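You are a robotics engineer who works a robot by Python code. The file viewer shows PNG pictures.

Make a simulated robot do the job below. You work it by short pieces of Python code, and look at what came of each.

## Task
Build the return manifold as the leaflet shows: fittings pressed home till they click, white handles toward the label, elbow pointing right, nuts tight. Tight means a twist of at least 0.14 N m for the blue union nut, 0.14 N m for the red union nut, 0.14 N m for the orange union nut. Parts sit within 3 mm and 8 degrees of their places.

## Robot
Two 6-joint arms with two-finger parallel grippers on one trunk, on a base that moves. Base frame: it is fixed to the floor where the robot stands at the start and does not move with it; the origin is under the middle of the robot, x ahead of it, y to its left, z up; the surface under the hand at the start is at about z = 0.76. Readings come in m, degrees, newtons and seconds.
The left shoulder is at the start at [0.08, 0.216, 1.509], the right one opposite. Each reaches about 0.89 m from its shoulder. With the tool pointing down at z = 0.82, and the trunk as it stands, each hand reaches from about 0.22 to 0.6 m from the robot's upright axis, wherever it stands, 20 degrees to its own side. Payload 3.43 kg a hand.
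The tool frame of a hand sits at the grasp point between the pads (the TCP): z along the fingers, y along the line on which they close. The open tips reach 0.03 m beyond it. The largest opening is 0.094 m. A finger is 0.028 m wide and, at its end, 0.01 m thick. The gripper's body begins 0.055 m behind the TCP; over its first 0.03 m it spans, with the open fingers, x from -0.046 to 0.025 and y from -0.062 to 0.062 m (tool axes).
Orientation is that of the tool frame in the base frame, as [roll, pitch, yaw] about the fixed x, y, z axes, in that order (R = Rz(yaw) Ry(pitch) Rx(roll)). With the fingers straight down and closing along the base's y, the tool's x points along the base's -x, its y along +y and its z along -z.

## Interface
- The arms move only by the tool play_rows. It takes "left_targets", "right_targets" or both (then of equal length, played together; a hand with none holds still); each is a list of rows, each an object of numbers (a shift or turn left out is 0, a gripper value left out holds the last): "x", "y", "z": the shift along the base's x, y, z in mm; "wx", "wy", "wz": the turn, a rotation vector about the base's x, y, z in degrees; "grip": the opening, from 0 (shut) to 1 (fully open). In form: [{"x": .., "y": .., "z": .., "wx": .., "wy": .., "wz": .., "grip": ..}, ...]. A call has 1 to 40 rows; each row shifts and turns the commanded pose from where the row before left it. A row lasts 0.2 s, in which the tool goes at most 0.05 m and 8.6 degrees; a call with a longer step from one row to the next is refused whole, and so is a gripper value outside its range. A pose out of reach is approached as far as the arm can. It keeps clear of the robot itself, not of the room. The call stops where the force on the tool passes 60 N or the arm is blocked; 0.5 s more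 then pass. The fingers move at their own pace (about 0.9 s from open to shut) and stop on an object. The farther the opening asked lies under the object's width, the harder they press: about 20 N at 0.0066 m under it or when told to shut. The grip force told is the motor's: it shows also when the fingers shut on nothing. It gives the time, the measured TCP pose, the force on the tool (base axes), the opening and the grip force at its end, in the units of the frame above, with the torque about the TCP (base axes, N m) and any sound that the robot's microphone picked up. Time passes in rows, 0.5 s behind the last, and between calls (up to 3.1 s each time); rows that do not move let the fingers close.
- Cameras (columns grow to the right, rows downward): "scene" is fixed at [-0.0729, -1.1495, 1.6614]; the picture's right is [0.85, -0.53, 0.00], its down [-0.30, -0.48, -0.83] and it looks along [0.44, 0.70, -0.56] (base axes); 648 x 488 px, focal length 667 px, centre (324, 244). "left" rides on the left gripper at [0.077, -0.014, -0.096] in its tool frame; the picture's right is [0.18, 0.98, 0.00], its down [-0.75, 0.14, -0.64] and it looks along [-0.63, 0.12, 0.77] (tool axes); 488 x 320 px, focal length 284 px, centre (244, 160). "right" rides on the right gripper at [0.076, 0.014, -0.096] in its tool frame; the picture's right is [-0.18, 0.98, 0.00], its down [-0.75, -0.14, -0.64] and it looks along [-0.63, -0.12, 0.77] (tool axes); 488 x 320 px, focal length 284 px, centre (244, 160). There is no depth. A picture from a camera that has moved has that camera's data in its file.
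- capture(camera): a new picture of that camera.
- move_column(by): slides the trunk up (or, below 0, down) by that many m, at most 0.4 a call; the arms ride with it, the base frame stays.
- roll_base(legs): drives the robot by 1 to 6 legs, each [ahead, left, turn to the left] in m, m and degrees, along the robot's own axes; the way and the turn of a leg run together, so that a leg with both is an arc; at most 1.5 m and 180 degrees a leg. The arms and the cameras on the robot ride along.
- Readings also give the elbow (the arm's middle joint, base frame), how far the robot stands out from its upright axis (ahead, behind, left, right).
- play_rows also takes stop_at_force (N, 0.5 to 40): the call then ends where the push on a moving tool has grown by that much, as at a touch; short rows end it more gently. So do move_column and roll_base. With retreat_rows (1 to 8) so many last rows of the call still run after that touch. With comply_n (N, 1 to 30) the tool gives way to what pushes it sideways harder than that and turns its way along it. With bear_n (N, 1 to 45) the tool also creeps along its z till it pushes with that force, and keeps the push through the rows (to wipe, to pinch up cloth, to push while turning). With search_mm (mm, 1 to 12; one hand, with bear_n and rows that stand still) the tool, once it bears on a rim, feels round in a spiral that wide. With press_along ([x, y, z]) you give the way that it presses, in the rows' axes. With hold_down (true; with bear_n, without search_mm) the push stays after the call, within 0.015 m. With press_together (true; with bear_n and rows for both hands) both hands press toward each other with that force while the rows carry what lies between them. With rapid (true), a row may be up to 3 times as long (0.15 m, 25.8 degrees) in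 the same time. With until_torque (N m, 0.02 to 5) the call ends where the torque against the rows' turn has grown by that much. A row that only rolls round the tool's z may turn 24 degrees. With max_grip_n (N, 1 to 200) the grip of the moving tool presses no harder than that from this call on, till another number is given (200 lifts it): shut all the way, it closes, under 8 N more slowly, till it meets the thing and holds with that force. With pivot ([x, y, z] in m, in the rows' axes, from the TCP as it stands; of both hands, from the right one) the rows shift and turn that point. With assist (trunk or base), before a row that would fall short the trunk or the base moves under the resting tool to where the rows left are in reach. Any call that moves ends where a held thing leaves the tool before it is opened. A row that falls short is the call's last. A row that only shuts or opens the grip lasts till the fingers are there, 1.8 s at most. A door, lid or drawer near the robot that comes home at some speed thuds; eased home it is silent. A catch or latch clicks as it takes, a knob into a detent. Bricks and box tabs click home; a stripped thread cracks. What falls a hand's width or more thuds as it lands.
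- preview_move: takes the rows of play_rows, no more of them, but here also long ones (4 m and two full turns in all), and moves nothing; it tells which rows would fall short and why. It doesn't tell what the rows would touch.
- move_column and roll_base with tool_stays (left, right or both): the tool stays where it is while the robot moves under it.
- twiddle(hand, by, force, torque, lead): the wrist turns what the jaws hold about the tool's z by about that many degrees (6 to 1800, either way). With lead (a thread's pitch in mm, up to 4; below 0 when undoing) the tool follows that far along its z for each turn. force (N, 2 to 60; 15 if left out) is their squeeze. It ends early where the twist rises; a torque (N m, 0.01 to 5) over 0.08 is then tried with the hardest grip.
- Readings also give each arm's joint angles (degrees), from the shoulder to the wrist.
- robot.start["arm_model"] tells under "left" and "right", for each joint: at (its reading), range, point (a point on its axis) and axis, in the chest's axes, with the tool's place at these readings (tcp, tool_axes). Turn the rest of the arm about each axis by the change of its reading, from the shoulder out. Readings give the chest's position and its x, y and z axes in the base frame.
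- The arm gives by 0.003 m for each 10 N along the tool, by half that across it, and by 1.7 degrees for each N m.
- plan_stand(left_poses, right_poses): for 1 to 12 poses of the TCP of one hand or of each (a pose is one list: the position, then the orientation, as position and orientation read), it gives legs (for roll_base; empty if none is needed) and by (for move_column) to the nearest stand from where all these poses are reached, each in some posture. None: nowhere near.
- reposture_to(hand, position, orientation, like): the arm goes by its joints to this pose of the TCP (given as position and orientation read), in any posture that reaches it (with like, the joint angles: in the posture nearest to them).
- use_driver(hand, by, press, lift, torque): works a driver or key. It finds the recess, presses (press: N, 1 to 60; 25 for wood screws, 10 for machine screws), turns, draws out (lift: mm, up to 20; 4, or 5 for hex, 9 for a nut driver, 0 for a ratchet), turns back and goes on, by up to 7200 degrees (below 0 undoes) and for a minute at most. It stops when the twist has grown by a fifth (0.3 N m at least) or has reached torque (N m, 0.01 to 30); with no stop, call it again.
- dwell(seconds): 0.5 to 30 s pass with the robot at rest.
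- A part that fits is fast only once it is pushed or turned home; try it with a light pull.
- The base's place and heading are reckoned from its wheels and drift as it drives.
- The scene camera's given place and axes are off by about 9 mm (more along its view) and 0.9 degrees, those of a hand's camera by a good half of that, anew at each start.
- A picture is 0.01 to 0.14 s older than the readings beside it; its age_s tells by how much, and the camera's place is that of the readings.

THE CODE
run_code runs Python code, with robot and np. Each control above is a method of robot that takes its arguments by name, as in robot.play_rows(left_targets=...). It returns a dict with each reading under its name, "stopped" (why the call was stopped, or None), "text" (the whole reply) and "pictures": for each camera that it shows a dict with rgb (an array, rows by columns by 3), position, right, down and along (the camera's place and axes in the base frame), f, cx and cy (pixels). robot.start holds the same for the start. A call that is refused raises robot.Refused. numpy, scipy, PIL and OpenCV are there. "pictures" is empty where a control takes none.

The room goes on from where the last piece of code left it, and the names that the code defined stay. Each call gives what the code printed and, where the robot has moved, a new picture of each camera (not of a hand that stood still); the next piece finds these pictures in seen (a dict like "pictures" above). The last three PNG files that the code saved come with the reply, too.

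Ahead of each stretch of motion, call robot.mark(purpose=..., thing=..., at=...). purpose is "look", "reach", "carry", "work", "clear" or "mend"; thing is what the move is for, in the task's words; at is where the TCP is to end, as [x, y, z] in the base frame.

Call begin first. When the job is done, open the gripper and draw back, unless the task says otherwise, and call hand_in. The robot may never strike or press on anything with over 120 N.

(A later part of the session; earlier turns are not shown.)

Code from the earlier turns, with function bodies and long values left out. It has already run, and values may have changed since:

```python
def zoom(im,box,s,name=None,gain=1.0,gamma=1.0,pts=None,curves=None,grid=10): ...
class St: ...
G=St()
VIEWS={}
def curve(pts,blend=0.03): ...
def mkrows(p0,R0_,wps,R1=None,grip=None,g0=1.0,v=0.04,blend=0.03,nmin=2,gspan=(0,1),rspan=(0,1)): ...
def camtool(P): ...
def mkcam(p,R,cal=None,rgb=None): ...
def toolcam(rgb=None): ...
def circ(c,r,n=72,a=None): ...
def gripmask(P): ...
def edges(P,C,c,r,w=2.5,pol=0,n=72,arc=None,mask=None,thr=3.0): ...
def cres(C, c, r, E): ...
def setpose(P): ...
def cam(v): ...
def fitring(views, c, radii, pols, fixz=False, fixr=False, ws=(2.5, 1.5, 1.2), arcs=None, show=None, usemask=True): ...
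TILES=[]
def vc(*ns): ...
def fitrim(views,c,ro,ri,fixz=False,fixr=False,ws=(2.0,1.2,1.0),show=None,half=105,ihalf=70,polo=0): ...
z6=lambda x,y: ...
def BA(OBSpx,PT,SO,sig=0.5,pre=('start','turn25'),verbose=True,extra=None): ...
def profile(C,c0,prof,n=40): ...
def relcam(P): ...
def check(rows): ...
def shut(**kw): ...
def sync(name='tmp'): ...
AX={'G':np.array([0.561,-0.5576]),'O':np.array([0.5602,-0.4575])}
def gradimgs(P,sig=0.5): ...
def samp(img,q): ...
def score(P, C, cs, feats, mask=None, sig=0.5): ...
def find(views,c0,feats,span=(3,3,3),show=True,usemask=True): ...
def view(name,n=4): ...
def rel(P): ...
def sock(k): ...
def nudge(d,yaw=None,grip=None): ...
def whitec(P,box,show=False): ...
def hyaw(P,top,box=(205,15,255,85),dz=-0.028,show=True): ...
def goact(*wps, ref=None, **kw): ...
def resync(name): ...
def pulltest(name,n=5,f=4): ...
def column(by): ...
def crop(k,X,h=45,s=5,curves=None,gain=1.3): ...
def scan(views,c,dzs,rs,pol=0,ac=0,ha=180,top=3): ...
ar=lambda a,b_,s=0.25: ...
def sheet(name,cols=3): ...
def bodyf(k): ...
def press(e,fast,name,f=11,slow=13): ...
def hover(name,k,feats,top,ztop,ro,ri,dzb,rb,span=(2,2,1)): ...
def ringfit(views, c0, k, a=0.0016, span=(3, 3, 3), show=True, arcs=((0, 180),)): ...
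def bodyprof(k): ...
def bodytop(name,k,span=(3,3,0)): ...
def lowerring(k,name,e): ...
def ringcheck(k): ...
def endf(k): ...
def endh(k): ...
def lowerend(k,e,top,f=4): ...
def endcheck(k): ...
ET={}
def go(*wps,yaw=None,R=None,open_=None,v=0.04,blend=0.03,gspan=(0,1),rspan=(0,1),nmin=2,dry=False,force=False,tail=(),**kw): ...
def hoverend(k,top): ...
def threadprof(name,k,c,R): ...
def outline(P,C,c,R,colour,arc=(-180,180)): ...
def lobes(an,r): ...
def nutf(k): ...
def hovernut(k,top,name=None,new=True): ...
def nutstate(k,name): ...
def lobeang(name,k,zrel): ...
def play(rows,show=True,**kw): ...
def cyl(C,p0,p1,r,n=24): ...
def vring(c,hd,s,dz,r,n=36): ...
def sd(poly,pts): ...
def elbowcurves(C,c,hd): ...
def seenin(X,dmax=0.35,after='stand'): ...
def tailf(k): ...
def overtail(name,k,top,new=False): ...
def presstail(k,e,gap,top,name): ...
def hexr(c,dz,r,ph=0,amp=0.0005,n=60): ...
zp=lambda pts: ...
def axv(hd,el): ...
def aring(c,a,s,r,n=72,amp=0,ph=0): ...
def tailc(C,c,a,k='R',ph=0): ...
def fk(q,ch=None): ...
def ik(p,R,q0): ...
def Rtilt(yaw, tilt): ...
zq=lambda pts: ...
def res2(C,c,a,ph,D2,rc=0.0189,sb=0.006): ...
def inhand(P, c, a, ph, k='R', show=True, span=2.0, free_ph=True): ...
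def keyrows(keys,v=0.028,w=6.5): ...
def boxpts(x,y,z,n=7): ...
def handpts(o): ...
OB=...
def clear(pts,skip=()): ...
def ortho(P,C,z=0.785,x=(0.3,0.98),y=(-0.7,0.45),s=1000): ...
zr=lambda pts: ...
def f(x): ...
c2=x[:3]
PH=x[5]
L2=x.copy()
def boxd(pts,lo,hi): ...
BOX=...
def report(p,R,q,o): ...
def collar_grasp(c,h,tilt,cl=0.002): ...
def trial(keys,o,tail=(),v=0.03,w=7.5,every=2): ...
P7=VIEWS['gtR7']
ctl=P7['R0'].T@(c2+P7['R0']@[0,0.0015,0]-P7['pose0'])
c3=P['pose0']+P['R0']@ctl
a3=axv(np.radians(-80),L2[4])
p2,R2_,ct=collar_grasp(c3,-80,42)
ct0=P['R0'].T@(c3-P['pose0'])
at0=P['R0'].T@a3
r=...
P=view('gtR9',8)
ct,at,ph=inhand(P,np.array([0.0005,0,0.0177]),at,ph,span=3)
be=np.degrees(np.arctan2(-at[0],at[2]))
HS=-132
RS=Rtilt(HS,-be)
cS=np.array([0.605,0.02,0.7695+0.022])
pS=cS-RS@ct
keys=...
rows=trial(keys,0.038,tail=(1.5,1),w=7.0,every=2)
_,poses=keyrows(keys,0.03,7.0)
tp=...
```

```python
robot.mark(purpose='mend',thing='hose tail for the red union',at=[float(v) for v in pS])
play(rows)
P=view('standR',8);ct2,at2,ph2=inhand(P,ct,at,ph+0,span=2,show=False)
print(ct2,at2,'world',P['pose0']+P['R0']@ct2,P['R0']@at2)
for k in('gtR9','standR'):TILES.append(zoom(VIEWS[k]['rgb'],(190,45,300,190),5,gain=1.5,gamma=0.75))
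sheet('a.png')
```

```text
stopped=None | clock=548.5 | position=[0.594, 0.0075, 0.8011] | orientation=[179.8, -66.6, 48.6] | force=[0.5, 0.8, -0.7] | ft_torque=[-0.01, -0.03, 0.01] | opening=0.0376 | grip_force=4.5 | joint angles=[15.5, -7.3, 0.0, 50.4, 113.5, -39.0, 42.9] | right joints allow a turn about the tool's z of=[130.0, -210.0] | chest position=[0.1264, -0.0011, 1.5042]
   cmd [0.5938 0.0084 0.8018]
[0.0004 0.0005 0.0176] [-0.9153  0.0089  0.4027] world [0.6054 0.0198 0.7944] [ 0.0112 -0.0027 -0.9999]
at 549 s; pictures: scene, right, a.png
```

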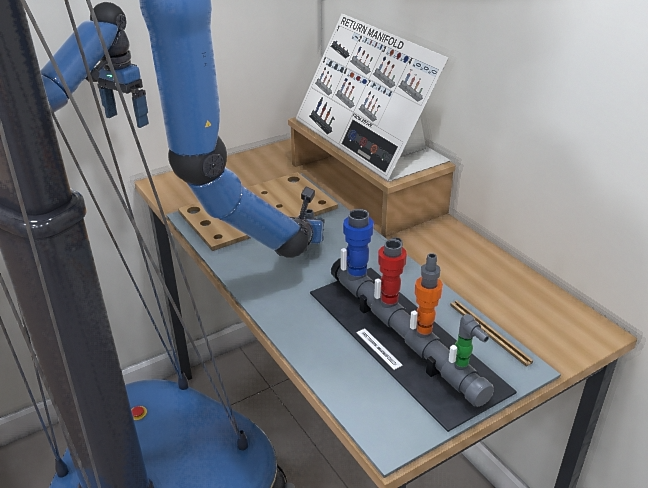

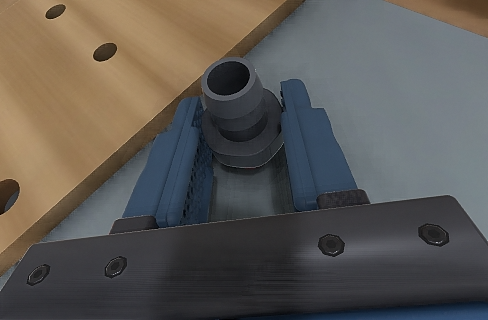

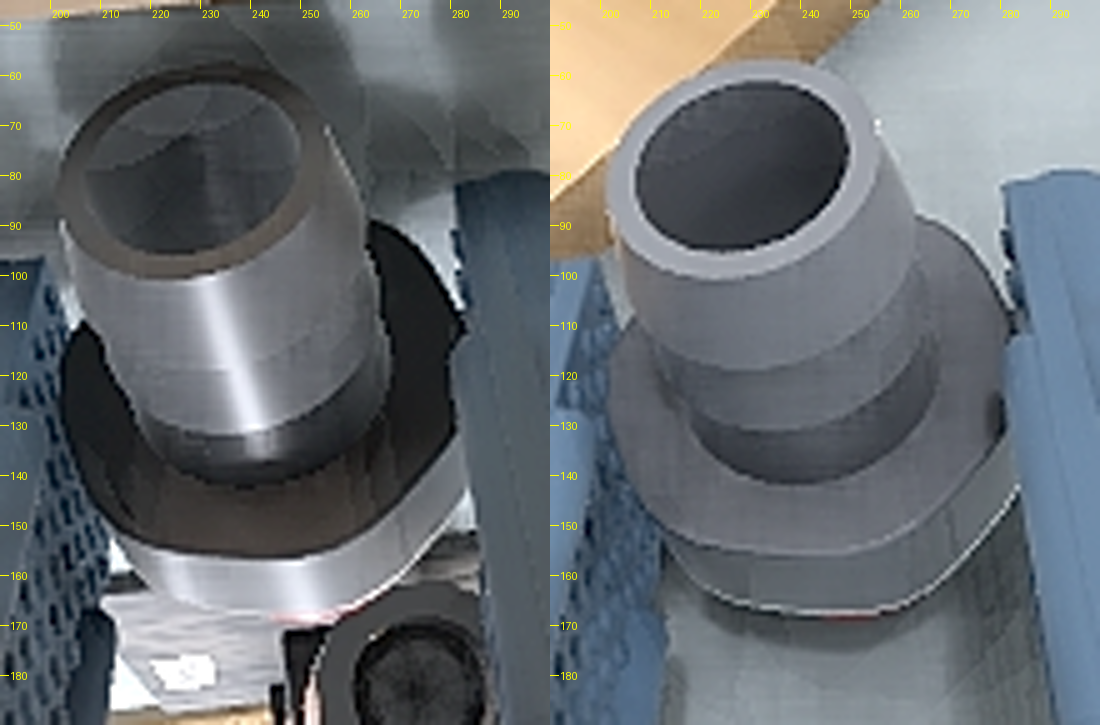

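```python
r=play([dict(z=-1.0)]*6,stop_at_force=2);P=resync('standR2');print(P['pose0'])
G.p[2]=P['pose0'][2]
play([dict(grip=0.056/0.094)])
P=view('standR3',8);ct2,at2,ph2=inhand(P,ct2,at2,ph2,span=2);cS=P['pose0']+P['R0']@ct2;aS=P['R0']@at2
print('world',cS,aS,'top',cS-0.0335*aS);sheet('a.png')
```

```text
stopped=stopped in row 5 (right hand): the force on the tool changed by as much as was asked; the commanded pose now lies on the row's line, as far along as the tool got | clock=550.0 | position=[0.5936, 0.0083, 0.7986] | orientation=[180.0, -66.7, 48.4] | force=[0.4, 0.7, 1.3] | ft_torque=[0.01, 0.01, 0.01] | opening=0.0376 | grip_force=4.3 | joint angles=[15.5, -6.8, 0.0, 49.2, 114.3, -39.3, 42.0] | right joints allow a turn about the tool's z of=[130.0, -210.0] | chest position=[0.1263, -0.0011, 1.5042] | stopped in row 5 (right hand)=the force on the tool changed by as much as was asked; the commanded pose now lies on the row's line, as far along as the tool got
   cmd [0.5938 0.0084 0.7958]
[0.5937 0.0079 0.7989]
stopped=None | clock=550.8 | position=[0.594, 0.0077, 0.799] | orientation=[180.0, -66.7, 48.3] | force=[0.1, 0.3, 0.2] | mean force=[-0.15, 0.04, 0.31] | ft_torque=[0.02, -0.01, 0.0] | opening=0.0562 | grip_force=0.0 | joint angles=[15.7, -6.6, 0.0, 48.9, 114.1, -39.5, 42.0] | right joints allow a turn about the tool's z of=[130.0, -210.0] | chest position=[0.1265, -0.0012, 1.5042]
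   cmd [0.5938 0.0084 0.7989]
world [0.6043 0.02   0.7928] [ 0.0051  0.0036 -1.    ] top [0.6041 0.0198 0.8263]
at 551 s; pictures: scene, right, a.png
```

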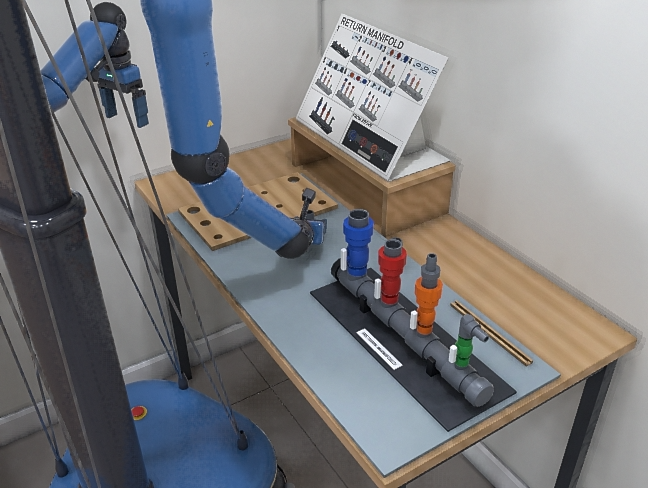

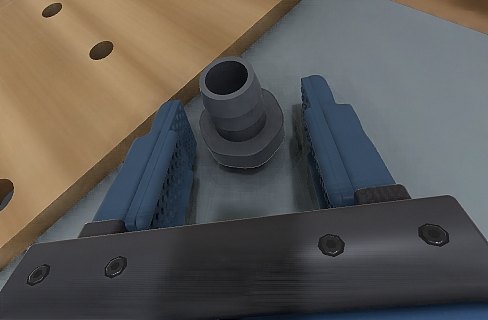

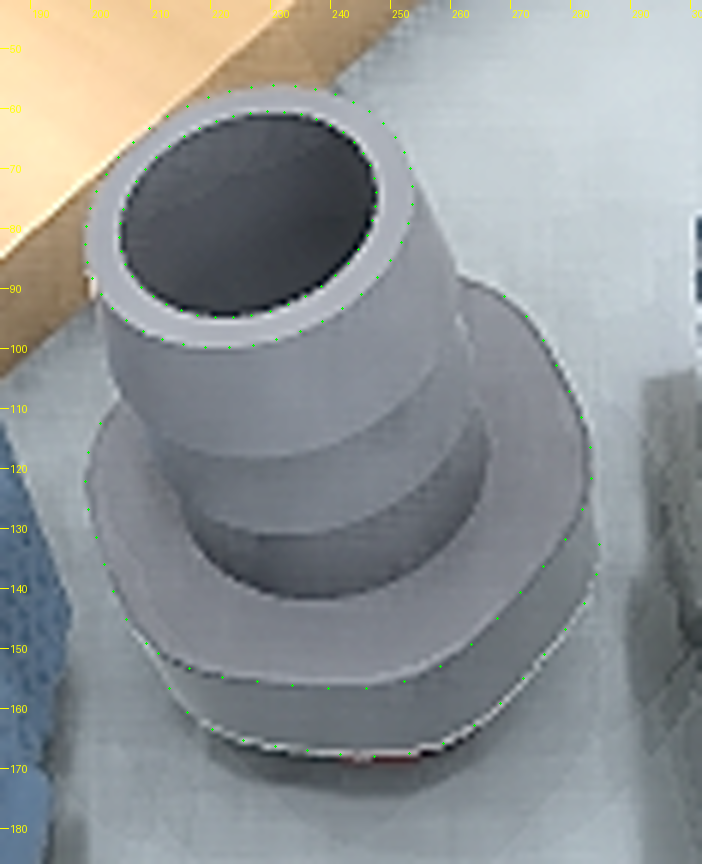

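```python
for k,az in(('R',-35),('B',-17)):
    for z in(1.027,1.035,1.045):
        out=[]
        for tl in(0,6,12):
            q_,e_=ik(np.r_[AX[k],z],Rtilt(az,tl),[50,-5,0,110,0,-110,0]);out.append(np.round(q_[[0,1,3,5]],1))
        print(k,z,*out)
for p_ in([0.63,-0.15,1.03],[0.63,-0.28,1.035],[0.62,-0.33,1.037]):print(p_,np.round(ik(np.array(p_),Rtilt(-60,0),[50,-5,0,110,0,-110,0])[0],1))
```

```text
R 1.027 [  59.8   -2.   115.2 -113.2] [  59.8   -5.4  118.5 -107.1] [  59.8   -8.9  121.3 -100.4]
R 1.035 [  59.8   -1.6  116.3 -114.7] [  59.8   -5.   119.6 -108.6] [  59.8   -8.5  122.4 -101.9]
R 1.045 [  59.8   -1.1  117.6 -116.5] [  59.8   -4.4  121.  -110.5] [  59.8   -8.   123.8 -103.9]
B 1.027 [  41.2   -9.6  122.8 -113.2] [  41.1  -13.1  125.7 -106.6] [ 41.1 -16.8 128.1 -99.3]
B 1.035 [  41.2   -9.2  123.9 -114.7] [  41.1  -12.7  126.9 -108.1] [  41.1  -16.4  129.3 -100.9]
B 1.045 [  41.2   -8.6  125.3 -116.7] [  41.1  -12.2  128.3 -110.1] [  41.1  -15.9  130.7 -102.8]
[0.63, -0.15, 1.03] [  22.6   -0.3    0.   113.9    0.  -113.6   62.2]
[0.63, -0.28, 1.035] [  43.8    2.8    0.   111.2    0.  -114.1   41.1]
[0.62, -0.33, 1.037] [  51.6    4.5    0.   109.6    0.  -114.1   33.2]
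at 551 s; pictures: none, as the robot has not moved
```

```python
TR=np.array([0.6042,0.020,0.826])
rows=trial([np.r_[G.p,-132,-66.4],[0.596,0.011,0.815,-128,-55],[0.602,0.018,0.835,-112,-20],np.r_[TR[:2],0.833,-100,0]],0.056,tail=(1.5,1),w=7.0,every=3)
assert check(rows) is None
robot.mark(purpose='reach',thing='hose tail for the red union',at=[0.6042,0.020,0.8305])
play(rows)
P=view('gtR10',8);top=find([rel(P)],TR-P['pose0'],tailf('R'),span=(3,3,3),show=False);print('rel',top,'pose',P['pose0'],'abs',top+P['pose0'])
crop('gtR10',TR+[0,0,-0.015],h=65,s=6,curves=lambda C:profile(C,top+P['pose0'],[(0,0.008),(0,0.0102),(-0.0275,0.019)]));sheet('a.png')
```

```text
[0.594 0.009 0.801] q[ 15  -8  52 110 -37  47] tray 0.016 mat(body) 0.009 tips 0.006 elbow 0.227 0.0
[0.597 0.012 0.82 ] q[ 12 -12  72  60 -35  95] tray 0.024 mat(body) 0.051 tips 0.020 elbow 0.217 0.0
[0.6   0.016 0.832] q[  7  -9  80  28 -51 122] tray 0.034 mat(body) 0.084 tips 0.029 elbow 0.226 0.0
[0.603 0.019 0.835] q[  1  -2  79  12 -67 130] tray 0.035 mat(body) 0.106 tips 0.033 elbow 0.242 0.0
[0.604 0.02  0.833] q[ -5   4  74   1 -76 130] tray 0.039 mat(body) 0.118 tips 0.034 elbow 0.256 0.0
[0.604 0.02  0.833] q[ -5   4  73   0 -77 130] tray 0.040 mat(body) 0.118 tips 0.033 elbow 0.257 0.0
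16 rows; max turn 6.2891191880857145 None
stopped=None | clock=554.2 | position=[0.6036, 0.0194, 0.8299] | orientation=[-179.8, -0.4, 80.0] | force=[0.3, 0.0, -0.2] | ft_torque=[0.0, 0.03, -0.02] | opening=0.0562 | grip_force=0.1 | joint angles=[-4.8, 4.0, 0.0, 72.7, 0.3, -76.6, 129.6] | right joints allow a turn about the tool's z of=[40.0, -300.0] | chest position=[0.1265, -0.0011, 1.5042]
   cmd [0.6042 0.02   0.8305]
rel [ 0.0007  0.0019 -0.0047] pose [0.604  0.0199 0.83  ] abs [0.6047 0.0218 0.8253]
at 554 s; pictures: scene, right, a.png
```

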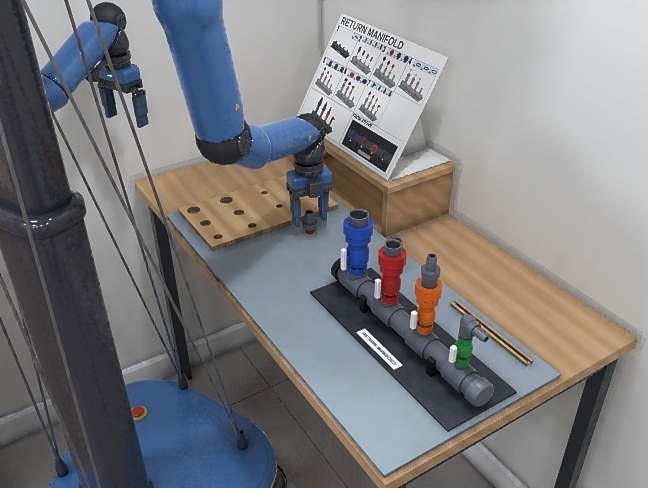

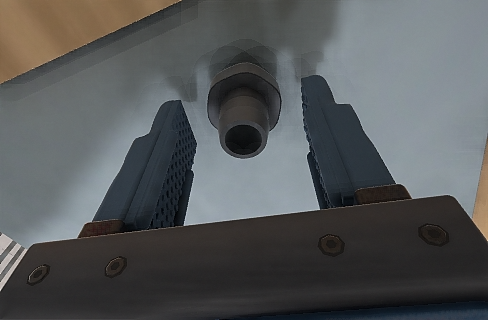

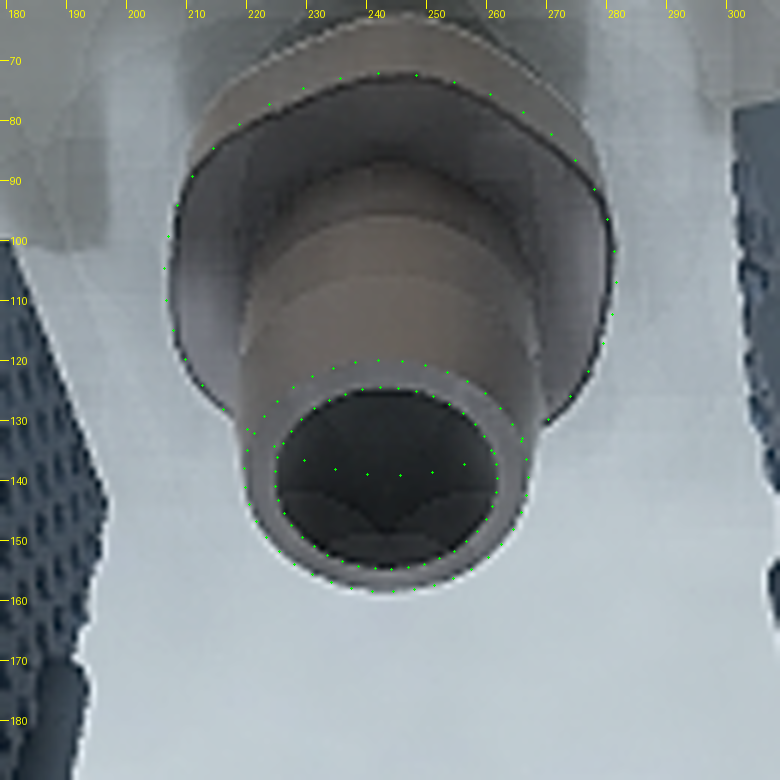

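```python
r=play([dict(x=0.5,y=1.5,z=-1.0),dict(grip=0.0)],max_grip_n=6)
if r['right_opening']>0.027: r=play([dict(grip=0.0)],max_grip_n=6)
P=view('gtR11',8);top=find([rel(P)],[0,0,-0.004],tailf('R'),span=(3,3,3),show=False);print('rel',top,'pose',P['pose0'])
robot.mark(purpose='carry',thing='hose tail for the red union',at=[0.561,-0.353,1.008])
play([dict(z=z) for z in(3,6,9,8,4)])
P=view('gtR12',8);top=find([rel(P)],top,tailf('R'),span=(2,2,3),show=False);print('rel',top,'pose',P['pose0'])
for k in('gtR11','gtR12'):TILES.append(zoom(VIEWS[k]['rgb'],(190,50,300,175),6,gain=1.5,gamma=0.75,curves=profile(rel(VIEWS[k])[1],top,[(0,0.008),(0,0.0102),(-0.0275,0.019)])))
sheet('a.png')
```

```text
stopped=None | clock=557.1 | position=[0.6055, 0.0197, 0.8296] | orientation=[-179.7, -0.3, 79.9] | force=[-0.5, 0.1, 0.3] | ft_torque=[-0.02, 0.01, 0.03] | opening=0.0226 | grip_force=4.0 | joint angles=[-4.9, 4.3, 0.0, 72.2, 0.3, -76.5, 129.7] | right joints allow a turn about the tool's z of=[40.0, -300.0] | chest position=[0.1262, -0.001, 1.5043]
   cmd [0.6047 0.0215 0.8295]
rel [ 0.0004 -0.0005 -0.0045] pose [0.6053 0.0202 0.8294]
stopped=None | clock=558.5 | position=[0.6043, 0.0209, 0.8595] | orientation=[-179.8, -0.3, 79.9] | force=[0.2, -0.3, 0.1] | ft_torque=[-0.01, -0.01, 0.01] | opening=0.0226 | grip_force=3.8 | joint angles=[-5.1, 2.6, 0.0, 79.8, 0.3, -82.5, 130.0] | right joints allow a turn about the tool's z of=[40.0, -300.0] | chest position=[0.1264, -0.001, 1.5042]
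   cmd [0.6047 0.0215 0.8595]
rel [ 0.0004 -0.0005 -0.0045] pose [0.6045 0.022  0.8602]
at 558 s; pictures: scene, right, a.png
```

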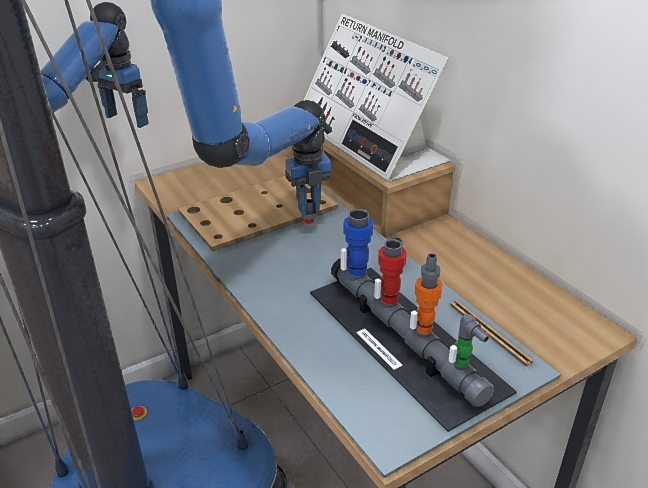

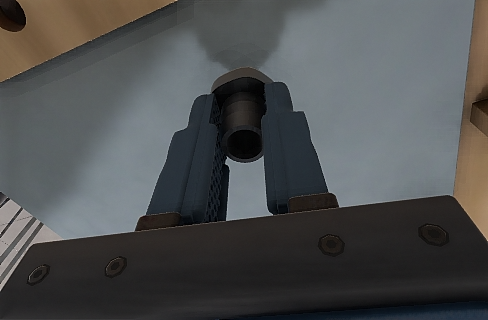

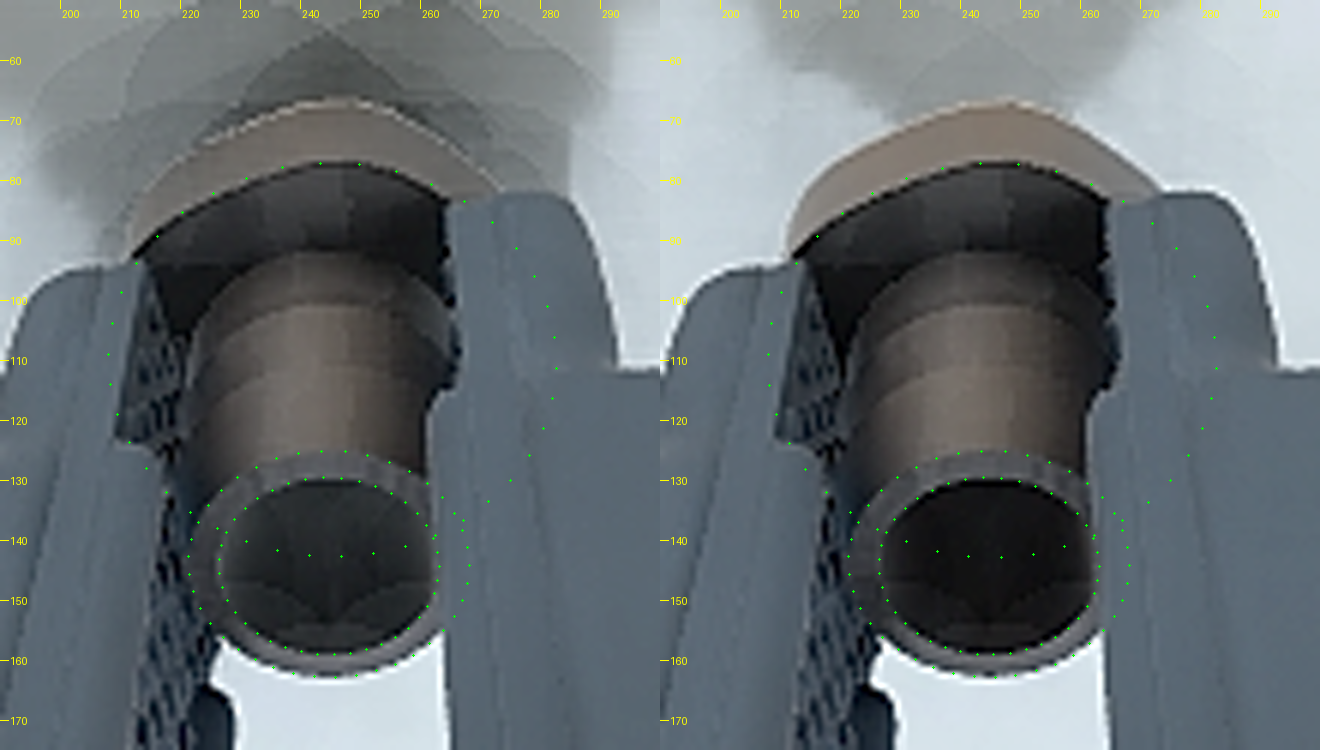

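```python
t=ET['R'][:2]-top[:2]
go([0.63,-0.07,1.0],[0.642,-0.2,1.03],[0.635,-0.32,1.032],[t[0]+0.01,t[1]+0.002,1.032],[t[0],t[1],1.032],[t[0],t[1],1.028],yaw=-100,v=0.036,blend=0.025,tail=(2,1))
P=view('overtR',8);top=find([rel(P)],top,tailf('R'),span=(2,2,4),show=False);print('rel',top,'pose',P['pose0'],'gap',top[2]+P['pose0'][2]-0.0555-ET['R'][2])
X,e=overtail('overtR','R',top);TILES.clear();C=cam('overtR')
TILES.append(zoom(P['rgb'],(195,15,295,110),9,gain=1.6,gamma=0.7,curves=profile(C,X,[(0,0.0165),(0,0.0142),(-0.0195,0.0169)])+profile(rel(P)[1],top,[(-0.0555,0.0124)])))
TILES.append(zoom(P['rgb'],(190,50,300,175),6,gain=1.5,gamma=0.75,curves=profile(rel(P)[1],top,[(0,0.008),(0,0.0102),(-0.0275,0.019)])));sheet('a.png')
```

```text
stopped=None | clock=562.5 | position=[0.5617, -0.354, 1.0275] | orientation=[-179.7, -0.3, 80.0] | force=[-0.6, -0.8, 0.0] | ft_torque=[0.0, 0.01, 0.0] | opening=0.0226 | grip_force=4.4 | joint angles=[60.0, -1.5, 0.0, 114.9, 0.1, -113.7, 64.9] | right joints allow a turn about the tool's z of=[100.0, -230.0] | chest position=[0.1262, -0.0011, 1.5042]
   cmd [ 0.5609 -0.3523  1.028 ]
rel [ 0.0004 -0.0005 -0.0045] pose [ 0.5618 -0.3529  1.028 ] gap 0.005500582926069253
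end [ 0.5614 -0.3538  0.9625] err [-0.0008 -0.0004] by axis [-0.0009  0.0006] lag [ 0.0009 -0.0006  0.    ]
at 563 s; pictures: scene, right, a.png
```

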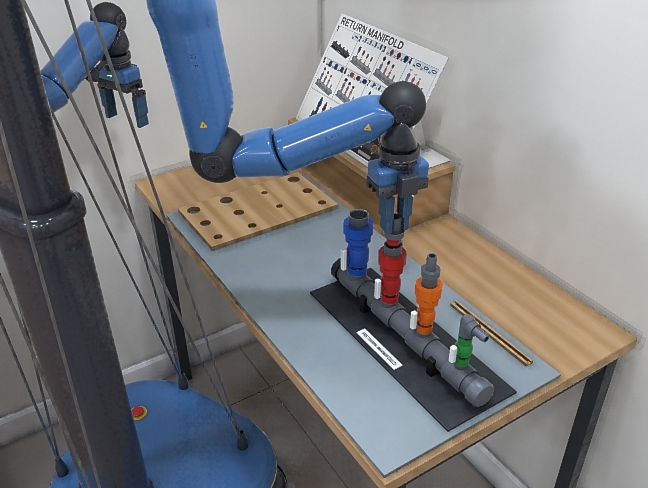

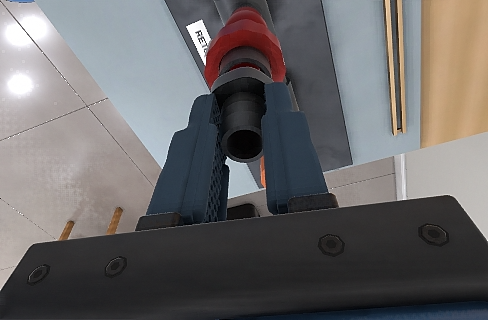

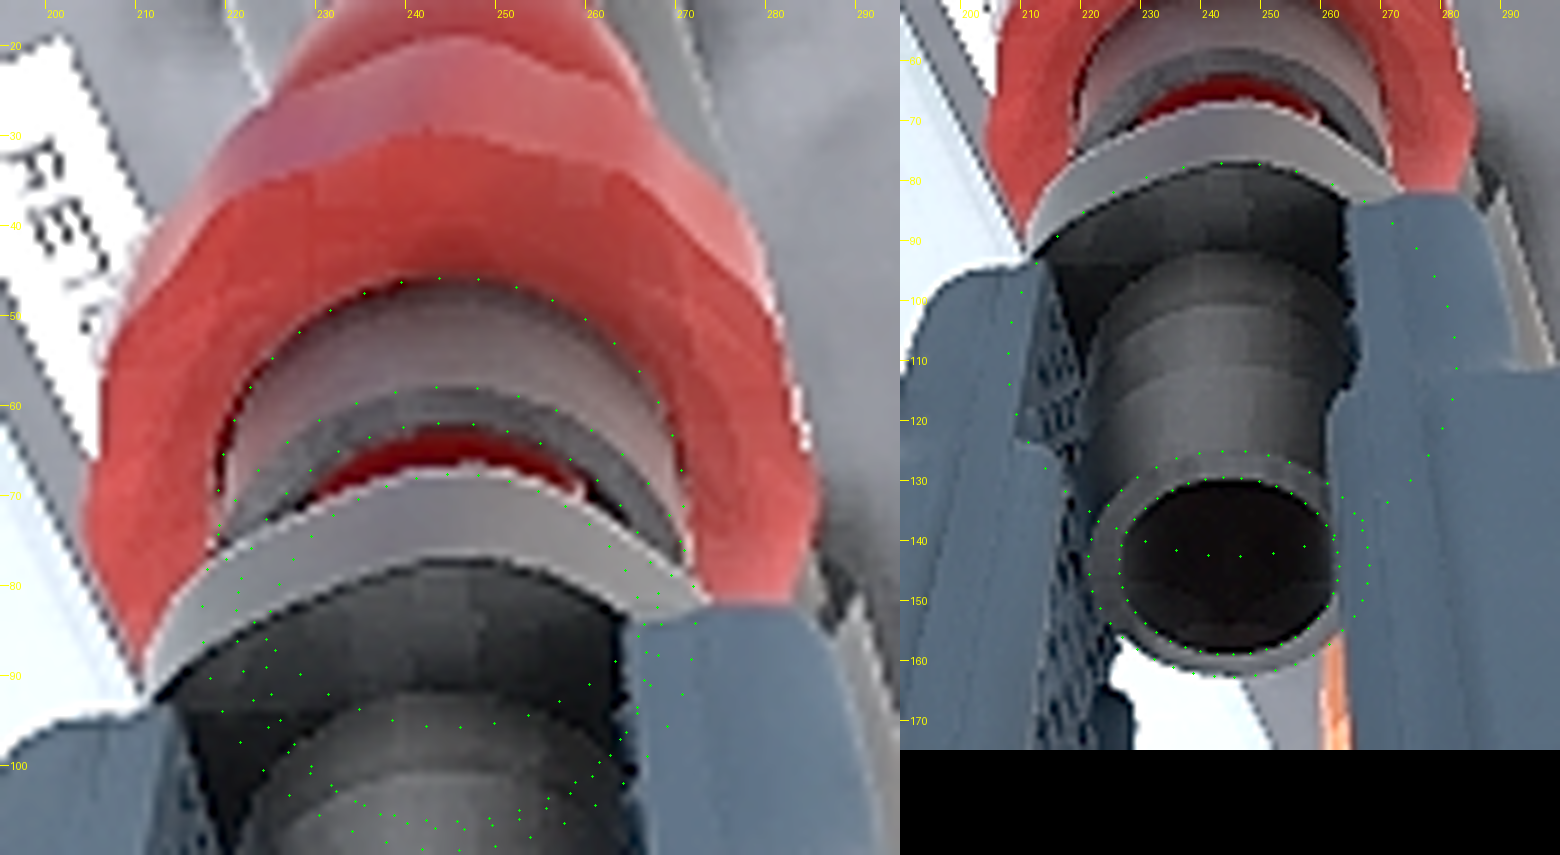

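```python
robot.mark(purpose='work',thing='hose tail for the red union',at=[0.561,-0.353,1.008])
r=play([dict(x=-0.2,y=-0.3,z=-2.0)]+[dict(z=-2.0)]*6,stop_at_force=4)
if r['stopped']:
    P=resync('intR0');print('early stop',P['pose0']);TILES.append(zoom(P['rgb'],(190,25,300,175),6,gain=1.6,gamma=0.7))
else:
    r=play([dict(z=-1.0)]*19,stop_at_force=12,max_grip_n=12);P=resync('intR')
    t=find([rel(P)],top,tailf('R'),span=(2,2,4),show=False);print('rel',t,'top over end',round((t[2]+P['pose0'][2]-ET['R'][2])*1000,1))
    TILES.append(zoom(P['rgb'],(190,25,300,175),6,gain=1.6,gamma=0.7))
    if r.get('heard') and 'snap' in r['heard'] and r['stopped']:
        ok=pulltest('pulltR',n=7,f=5);TILES.append(zoom(VIEWS['pulltR']['rgb'],(190,25,300,175),6,gain=1.6,gamma=0.7))
sheet('a.png')
```

```text
stopped=None | clock=564.4 | position=[0.5607, -0.3523, 1.0135] | orientation=[-179.7, -0.3, 80.0] | force=[0.1, -0.7, -0.1] | ft_torque=[0.01, 0.0, 0.0] | opening=0.0226 | grip_force=3.2 | joint angles=[60.1, -2.2, 0.0, 113.1, 0.1, -111.2, 64.8] | right joints allow a turn about the tool's z of=[100.0, -230.0] | chest position=[0.1265, -0.0012, 1.5042]
   cmd [ 0.5607 -0.3526  1.014 ]
stopped=stopped in row 11 (right hand): the force on the tool changed by as much as was asked; the commanded pose now lies on the row's line, as far along as the tool got | clock=567.2 | position=[0.5609, -0.3533, 1.0092] | orientation=[-179.7, -0.3, 79.9] | force=[-1.3, 1.0, 1.9] | ft_torque=[0.03, 0.01, 0.01] | opening=0.0222 | grip_force=11.3 | joint angles=[60.0, -2.3, 0.0, 112.2, 0.1, -110.3, 64.9] | right joints allow a turn about the tool's z of=[100.0, -230.0] | chest position=[0.1268, 0.0004, 1.5027] | heard=snap | stopped in row 11 (right hand)=the force on the tool changed by as much as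 was asked; the commanded pose now lies on the row's line, as far along as the tool got
   cmd [ 0.5607 -0.3526  0.995 ]
rel [ 0.0003 -0.0005 -0.004 ] top over end 42.3
pull: stopped in row 5 (ri rose 0.4 [-0.4, -0.4, -2.7] None HOLDS
at 569 s; pictures: scene, right, a.png
```

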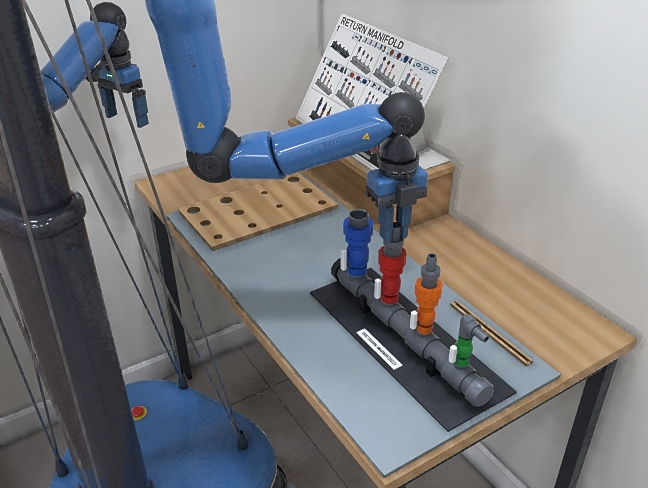

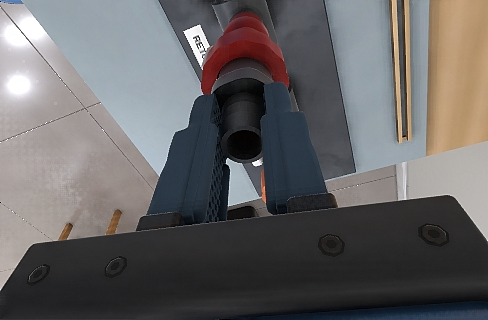

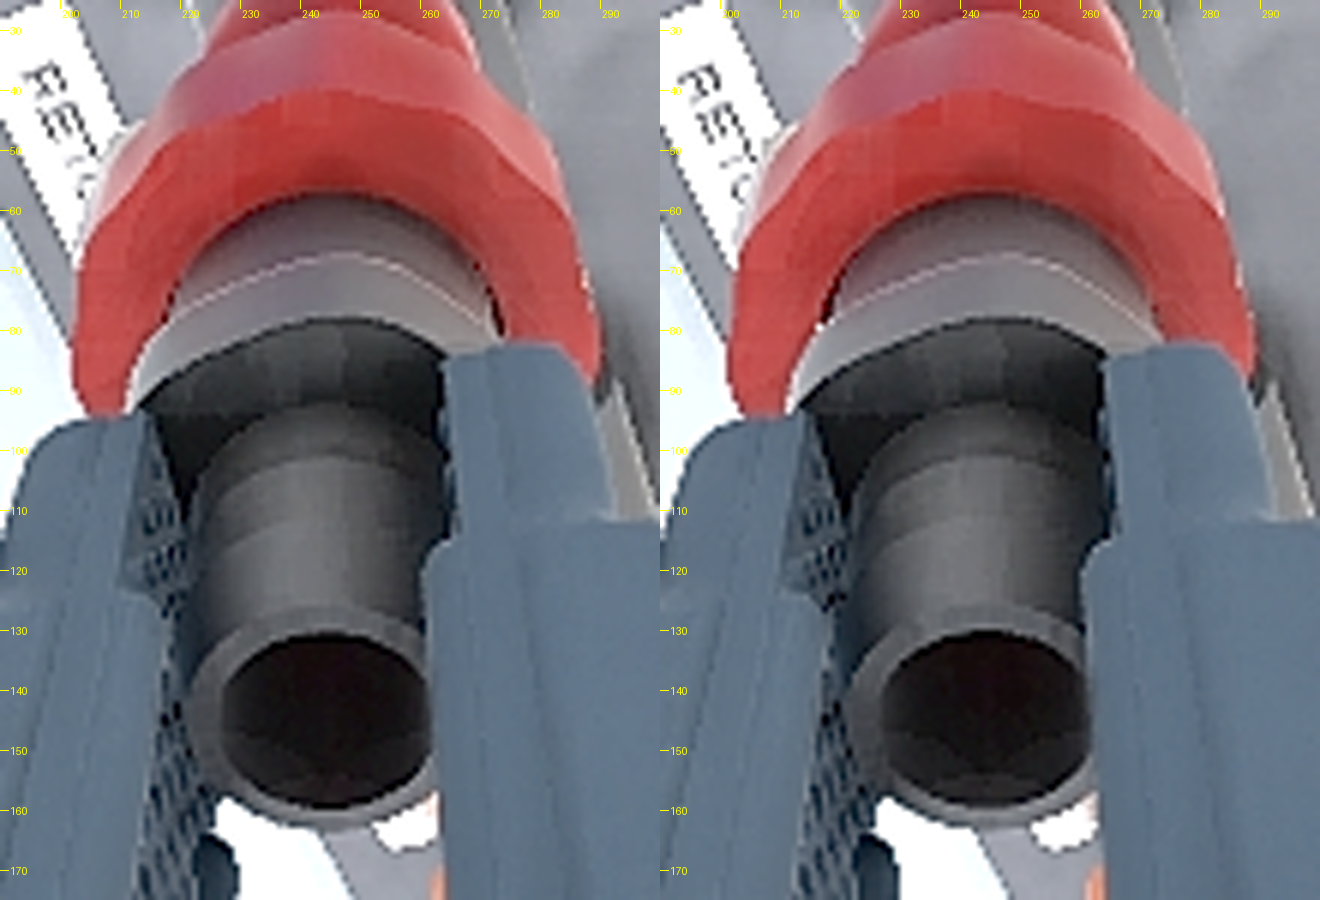

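```python
TB=np.array([0.7008,-0.1882,0.826])
for k in('lostR','lookR','lostR2','lostR3'):print(k,find(vc(k),TB,tailf('B'),span=(5,5,0),show=False))
TB=find(vc('lookR','lostR','lostR3'),TB,tailf('B'),span=(4,4,2),show=False);print(TB)
OB+= [('R',0.012,1.005),('R',0.0195,0.978)];BOX.pop('btail',None)
G.p[2]=VIEWS['pulltR']['pose0'][2]
TL=4.0;RB=Rtilt(-22,TL);pB=np.r_[TB[:2],0.826-0.0275]-RB@[0,0,0.0325];print(pB)
rows=trial([np.r_[G.p,-100,0],[0.566,-0.322,1.027,-100,0],[0.61,-0.28,1.028,-85,1],[0.675,-0.215,0.99,-50,3],np.r_[pB+[0,0,0.07],-24,TL],np.r_[pB+[0,0,0.008],-22,TL]],0.052,tail=(5,2,1),v=0.04,w=7.5,every=1)
```

```text
lostR [ 0.703  -0.1869  0.826 ]
lookR [ 0.7031 -0.1871  0.826 ]
lostR2 [ 0.7035 -0.1878  0.826 ]
lostR3 [ 0.7035 -0.1886  0.826 ]
[ 0.7035 -0.1878  0.8249]
[ 0.7014 -0.187   0.8309]
[ 0.561 -0.344  1.016] q[  59   -3  115    0 -111   66] stack 0.009 mat(body) 0.301 tips 0.216 elbow 0.250 0.0
[ 0.565 -0.324  1.027] q[  55   -4  117    0 -114   69] stack 0.018 mat(body) 0.312 tips 0.227 elbow 0.247 0.0
[ 0.581 -0.302  1.028] q[  50   -3  117    0 -114   70] stack 0.028 mat(body) 0.313 tips 0.228 elbow 0.250 0.0
[ 0.605 -0.285  1.028] q[  46   -1  115   -1 -113   66] stack 0.030 mat(body) 0.313 tips 0.228 elbow 0.262 0.0
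[ 0.621 -0.269  1.027] q[  42    0  113   -1 -113   62] stack 0.027 mat(body) 0.312 tips 0.227 elbow 0.269 0.0
[ 0.636 -0.255  1.022] q[  39    1  111   -2 -111   59] stack 0.024 mat(body) 0.307 tips 0.223 elbow 0.275 0.0
[ 0.649 -0.241  1.015] q[  36    2  108   -2 -109   54] stack 0.026 mat(body) 0.300 tips 0.215 elbow 0.279 0.0
[ 0.661 -0.229  1.006] q[  34    3  106   -2 -107   50] stack 0.033 mat(body) 0.290 tips 0.205 elbow 0.283 0.0
[ 0.671 -0.219  0.995] q[  32    4  103   -2 -105   45] stack 0.038 mat(body) 0.279 tips 0.194 elbow 0.286 0.0
[ 0.681 -0.209  0.981] q[  31    5   99   -2 -102   39] stack 0.048 mat(body) 0.265 tips 0.181 elbow 0.289 0.0
[ 0.69  -0.199  0.961] q[ 29   5  95  -2 -97  32] stack 0.061 mat(body) 0.245 tips 0.161 elbow 0.292 0.0
[ 0.697 -0.191  0.935] q[ 28   6  89  -2 -92  26] stack 0.063 mat(body) 0.219 tips 0.135 elbow 0.295 0.0
[ 0.701 -0.187  0.907] q[ 28   7  83  -1 -86  22] stack 0.059 mat(body) 0.190 tips 0.106 elbow 0.299 0.0
[ 0.701 -0.187  0.874] q[ 28   8  76  -1 -80  20] board 0.052 mat(body) 0.157 tips 0.073 elbow 0.304 0.0
[ 0.701 -0.187  0.849] q[ 28   9  70  -1 -75  20] board 0.043 mat(body) 0.133 tips 0.049 elbow 0.310 0.0
[ 0.701 -0.187  0.839] q[ 28  10  67  -1 -73  20] plate 0.040 mat(body) 0.123 tips 0.039 elbow 0.313 0.0
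19 rows; max turn 8.771812632913829 None
at 569 s; pictures: scene
```

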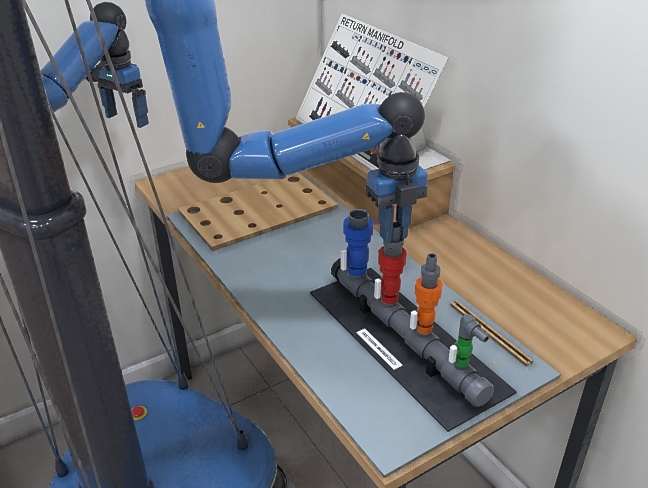

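```python
robot.mark(purpose='clear',thing='hose tail for the red union',at=[0.566,-0.322,1.027])
play([dict(grip=0.052/0.094)]);view('reltR')
TB=np.array([0.7033,-0.1876,0.8257]);pB=np.r_[TB[:2],TB[2]-0.0275]-RB@[0,0,0.0325]
rows=trial([np.r_[G.p,-100,0],[0.566,-0.322,1.027,-100,0],[0.61,-0.28,1.028,-85,1],[0.675,-0.215,0.99,-50,3],np.r_[pB+[0,0,0.07],-24,TL],np.r_[pB+[0,0,0.008],-22,TL]],0.052,tail=(5,2,1),v=0.04,w=6.8,every=30)
assert check(rows) is None
robot.mark(purpose='reach',thing='hose tail for the blue union',at=[float(v) for v in pB])
play(rows)
P=view('gtB',8);top=find([rel(P)],TB-P['pose0'],tailf('B'),span=(3,3,3),show=False);print('rel',top,'tool',P['R0'].T@top,'pose',P['pose0'],'abs',top+P['pose0'])
crop('gtB',TB+[0,0,-0.015],h=70,s=6,curves=lambda C:profile(C,top+P['pose0'],[(0,0.0113),(0,0.0135),(-0.0275,0.0225)]));sheet('a.png')
```

```text
stopped=None | clock=569.5 | position=[0.5611, -0.3534, 1.0104] | orientation=[-179.7, -0.3, 80.0] | force=[-0.5, -0.2, -0.1] | mean force=[-0.14, 0.3, -1.14] | ft_torque=[-0.01, 0.01, -0.05] | opening=0.0521 | grip_force=0.0 | joint angles=[60.0, -2.3, 0.0, 112.4, 0.1, -110.5, 64.9] | right joints allow a turn about the tool's z of=[100.0, -230.0] | chest position=[0.1278, -0.0002, 1.5026]
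   cmd [ 0.5607 -0.3526  1.0092]
[ 0.561 -0.343  1.016] q[  59   -3  115    0 -111   66] stack 0.009 mat(body) 0.301 tips 0.216 elbow 0.250 0.0
[ 0.701 -0.187  0.839] q[ 28  10  67  -1 -73  20] plate 0.039 mat(body) 0.122 tips 0.038 elbow 0.313 0.0
20 rows; max turn 7.990106214929277 None
stopped=None | clock=573.5 | position=[0.7029, -0.1874, 0.8323] | orientation=[-180.0, 3.7, 157.9] | force=[-0.1, 0.3, -0.5] | ft_torque=[0.0, 0.01, 0.01] | opening=0.0521 | grip_force=0.1 | joint angles=[27.8, 10.6, 0.0, 64.5, -1.3, -71.5, 19.5] | right joints allow a turn about the tool's z of=[150.0, -190.0] | chest position=[0.1279, -0.0001, 1.5025]
   cmd [ 0.7012 -0.1868  0.8306]
rel [-0.0008  0.0003 -0.0053] tool [ 0.0012 -0.      0.0053] pose [ 0.7028 -0.1866  0.8321] abs [ 0.702  -0.1863  0.8268]
at 574 s; pictures: scene, right, a.png
```

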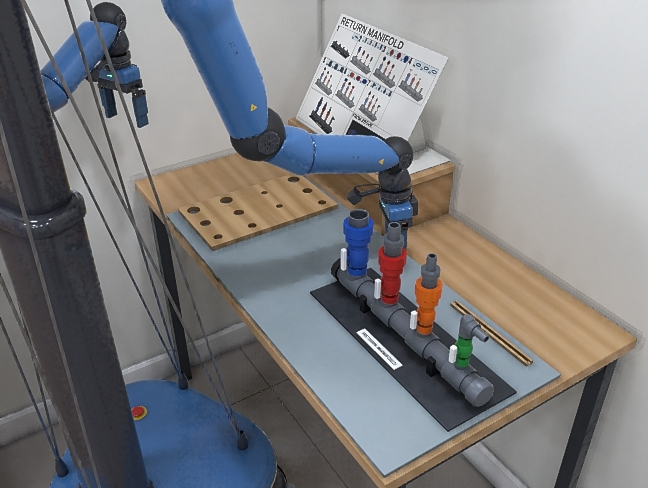

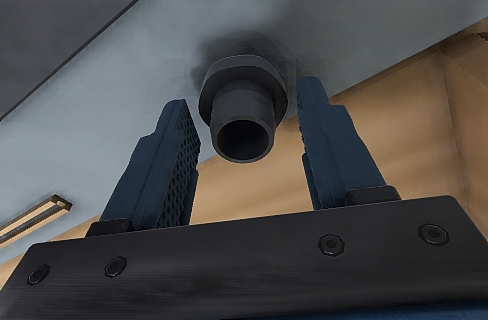

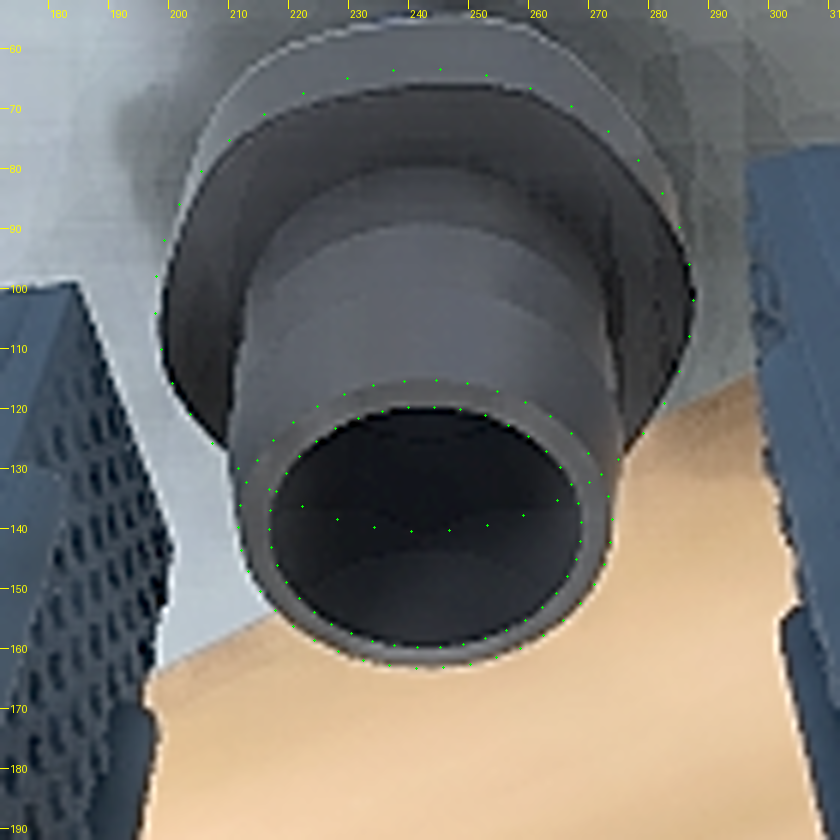

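```python
r=play([dict(grip=0.0)],max_grip_n=6)
if r['right_opening']>0.034: r=play([dict(grip=0.0)],max_grip_n=6)
P=view('gtB2',8);top=find([rel(P)],top,tailf('B'),span=(3,3,3),show=False);print('rel',top,'pose',P['pose0'])
robot.mark(purpose='carry',thing='hose tail for the blue union',at=[0.562,-0.243,1.017])
play([dict(z=z) for z in(3,6,9,8,4)])
P=view('gtB3',8);top=find([rel(P)],top,tailf('B'),span=(2,2,3),show=False);print('rel',top,'pose',P['pose0'])
for k in('gtB2','gtB3'):TILES.append(zoom(VIEWS[k]['rgb'],(185,45,300,175),6,gain=1.5,gamma=0.75,curves=profile(rel(VIEWS[k])[1],top,[(0,0.0113),(0,0.0135),(-0.0275,0.022)])))
sheet('a.png')
t=ET['B'][:2]-top[:2];zh=ET['B'][2]+0.0555-top[2]+0.0055
rows=trial([np.r_[G.p,-22,TL],[0.68,-0.192,1.0,-22,TL],[0.635,-0.213,1.042,-22,TL],[t[0]+0.008,t[1]+0.003,1.044,-22,TL],[t[0],t[1],zh+0.003,-22,TL]],0.03,tail=(2,1),v=0.032,every=1)
_,poses=keyrows([np.r_[G.p,-22,TL],[0.68,-0.192,1.0,-22,TL],[0.635,-0.213,1.042,-22,TL],[t[0]+0.008,t[1]+0.003,1.044,-22,TL],[t[0],t[1],zh+0.003,-22,TL]],0.032,7.5)
print([clear(np.r_[circ(p+top+[0,0,-0.0555],0.016),circ(p+top+[0,0,-0.0395],0.0225)])[0] for p,R in poses],zh)
```

```text
stopped=None | clock=575.7 | position=[0.7027, -0.188, 0.8308] | orientation=[-180.0, 3.8, 157.9] | force=[-0.4, 0.4, 0.5] | mean force=[-0.1, 0.22, 0.25] | ft_torque=[0.02, -0.02, 0.02] | opening=0.0293 | grip_force=5.2 | joint angles=[27.7, 10.6, 0.0, 64.4, -1.3, -71.4, 19.6] | right joints allow a turn about the tool's z of=[150.0, -190.0] | chest position=[0.1277, -0.0001, 1.5025]
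   cmd [ 0.7012 -0.1868  0.8306]
rel [-0.0001  0.0007 -0.0046] pose [ 0.7023 -0.187   0.8312]
stopped=None | clock=577.2 | position=[0.7022, -0.1869, 0.8609] | orientation=[-180.0, 3.8, 157.9] | force=[0.2, -0.4, 0.1] | ft_torque=[-0.01, 0.0, 0.03] | opening=0.0291 | grip_force=5.6 | joint angles=[27.7, 8.7, 0.0, 72.3, -1.3, -77.5, 19.5] | right joints allow a turn about the tool's z of=[150.0, -190.0] | chest position=[0.1279, -0.0001, 1.5025]
   cmd [ 0.7012 -0.1868  0.8606]
rel [-0.0001  0.0007 -0.0046] pose [ 0.7013 -0.1862  0.861 ]
[ 0.701 -0.187  0.87 ] q[ 28   8  75  -1 -79  19] board 0.050 mat(body) 0.153 tips 0.069 elbow 0.304 0.0
[ 0.7   -0.187  0.891] q[ 28   7  80  -1 -84  19] stack 0.056 mat(body) 0.175 tips 0.091 elbow 0.300 0.0
[ 0.697 -0.188  0.923] q[ 28   6  87  -1 -90  19] leaf 0.061 mat(body) 0.207 tips 0.123 elbow 0.294 0.0
[ 0.693 -0.189  0.952] q[ 28   5  94  -1 -95  19] leaf 0.064 mat(body) 0.236 tips 0.152 elbow 0.290 0.0
[ 0.687 -0.19   0.979] q[  28    5   99   -1 -100   18] leaf 0.068 mat(body) 0.262 tips 0.178 elbow 0.287 0.0
[ 0.679 -0.192  1.002] q[  29    4  104   -1 -104   18] stack 0.069 mat(body) 0.286 tips 0.202 elbow 0.284 0.0
[ 0.662 -0.2    1.027] q[  30    2  110   -1 -109   16] stack 0.064 mat(body) 0.310 tips 0.226 elbow 0.276 0.0
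[ 0.638 -0.212  1.042] q[  32    0  116   -1 -112   14] stack 0.052 mat(body) 0.325 tips 0.241 elbow 0.263 0.0
[ 0.612 -0.223  1.043] q[  35   -4  121   -1 -113   11] stack 0.043 mat(body) 0.327 tips 0.243 elbow 0.244 0.0
[ 0.583 -0.235  1.044] q[  38   -8  125   -1 -113    8] stack 0.043 mat(body) 0.328 tips 0.243 elbow 0.223 0.0
[ 0.567 -0.242  1.043] q[  41  -10  127    0 -112    6] stack 0.043 mat(body) 0.327 tips 0.243 elbow 0.211 0.0
[ 0.561 -0.244  1.038] q[  41  -11  127    0 -111    5] stack 0.038 mat(body) 0.322 tips 0.238 elbow 0.204 0.0
14 rows; max turn 3.787528907242475e-15 None
[0.098, 0.097, 0.094, 0.089, 0.083, 0.076, 0.065, 0.047, 0.023, 0.014, 0.013, 0.008] 1.0354471812110915
at 577 s; pictures: scene, right, a.png
```

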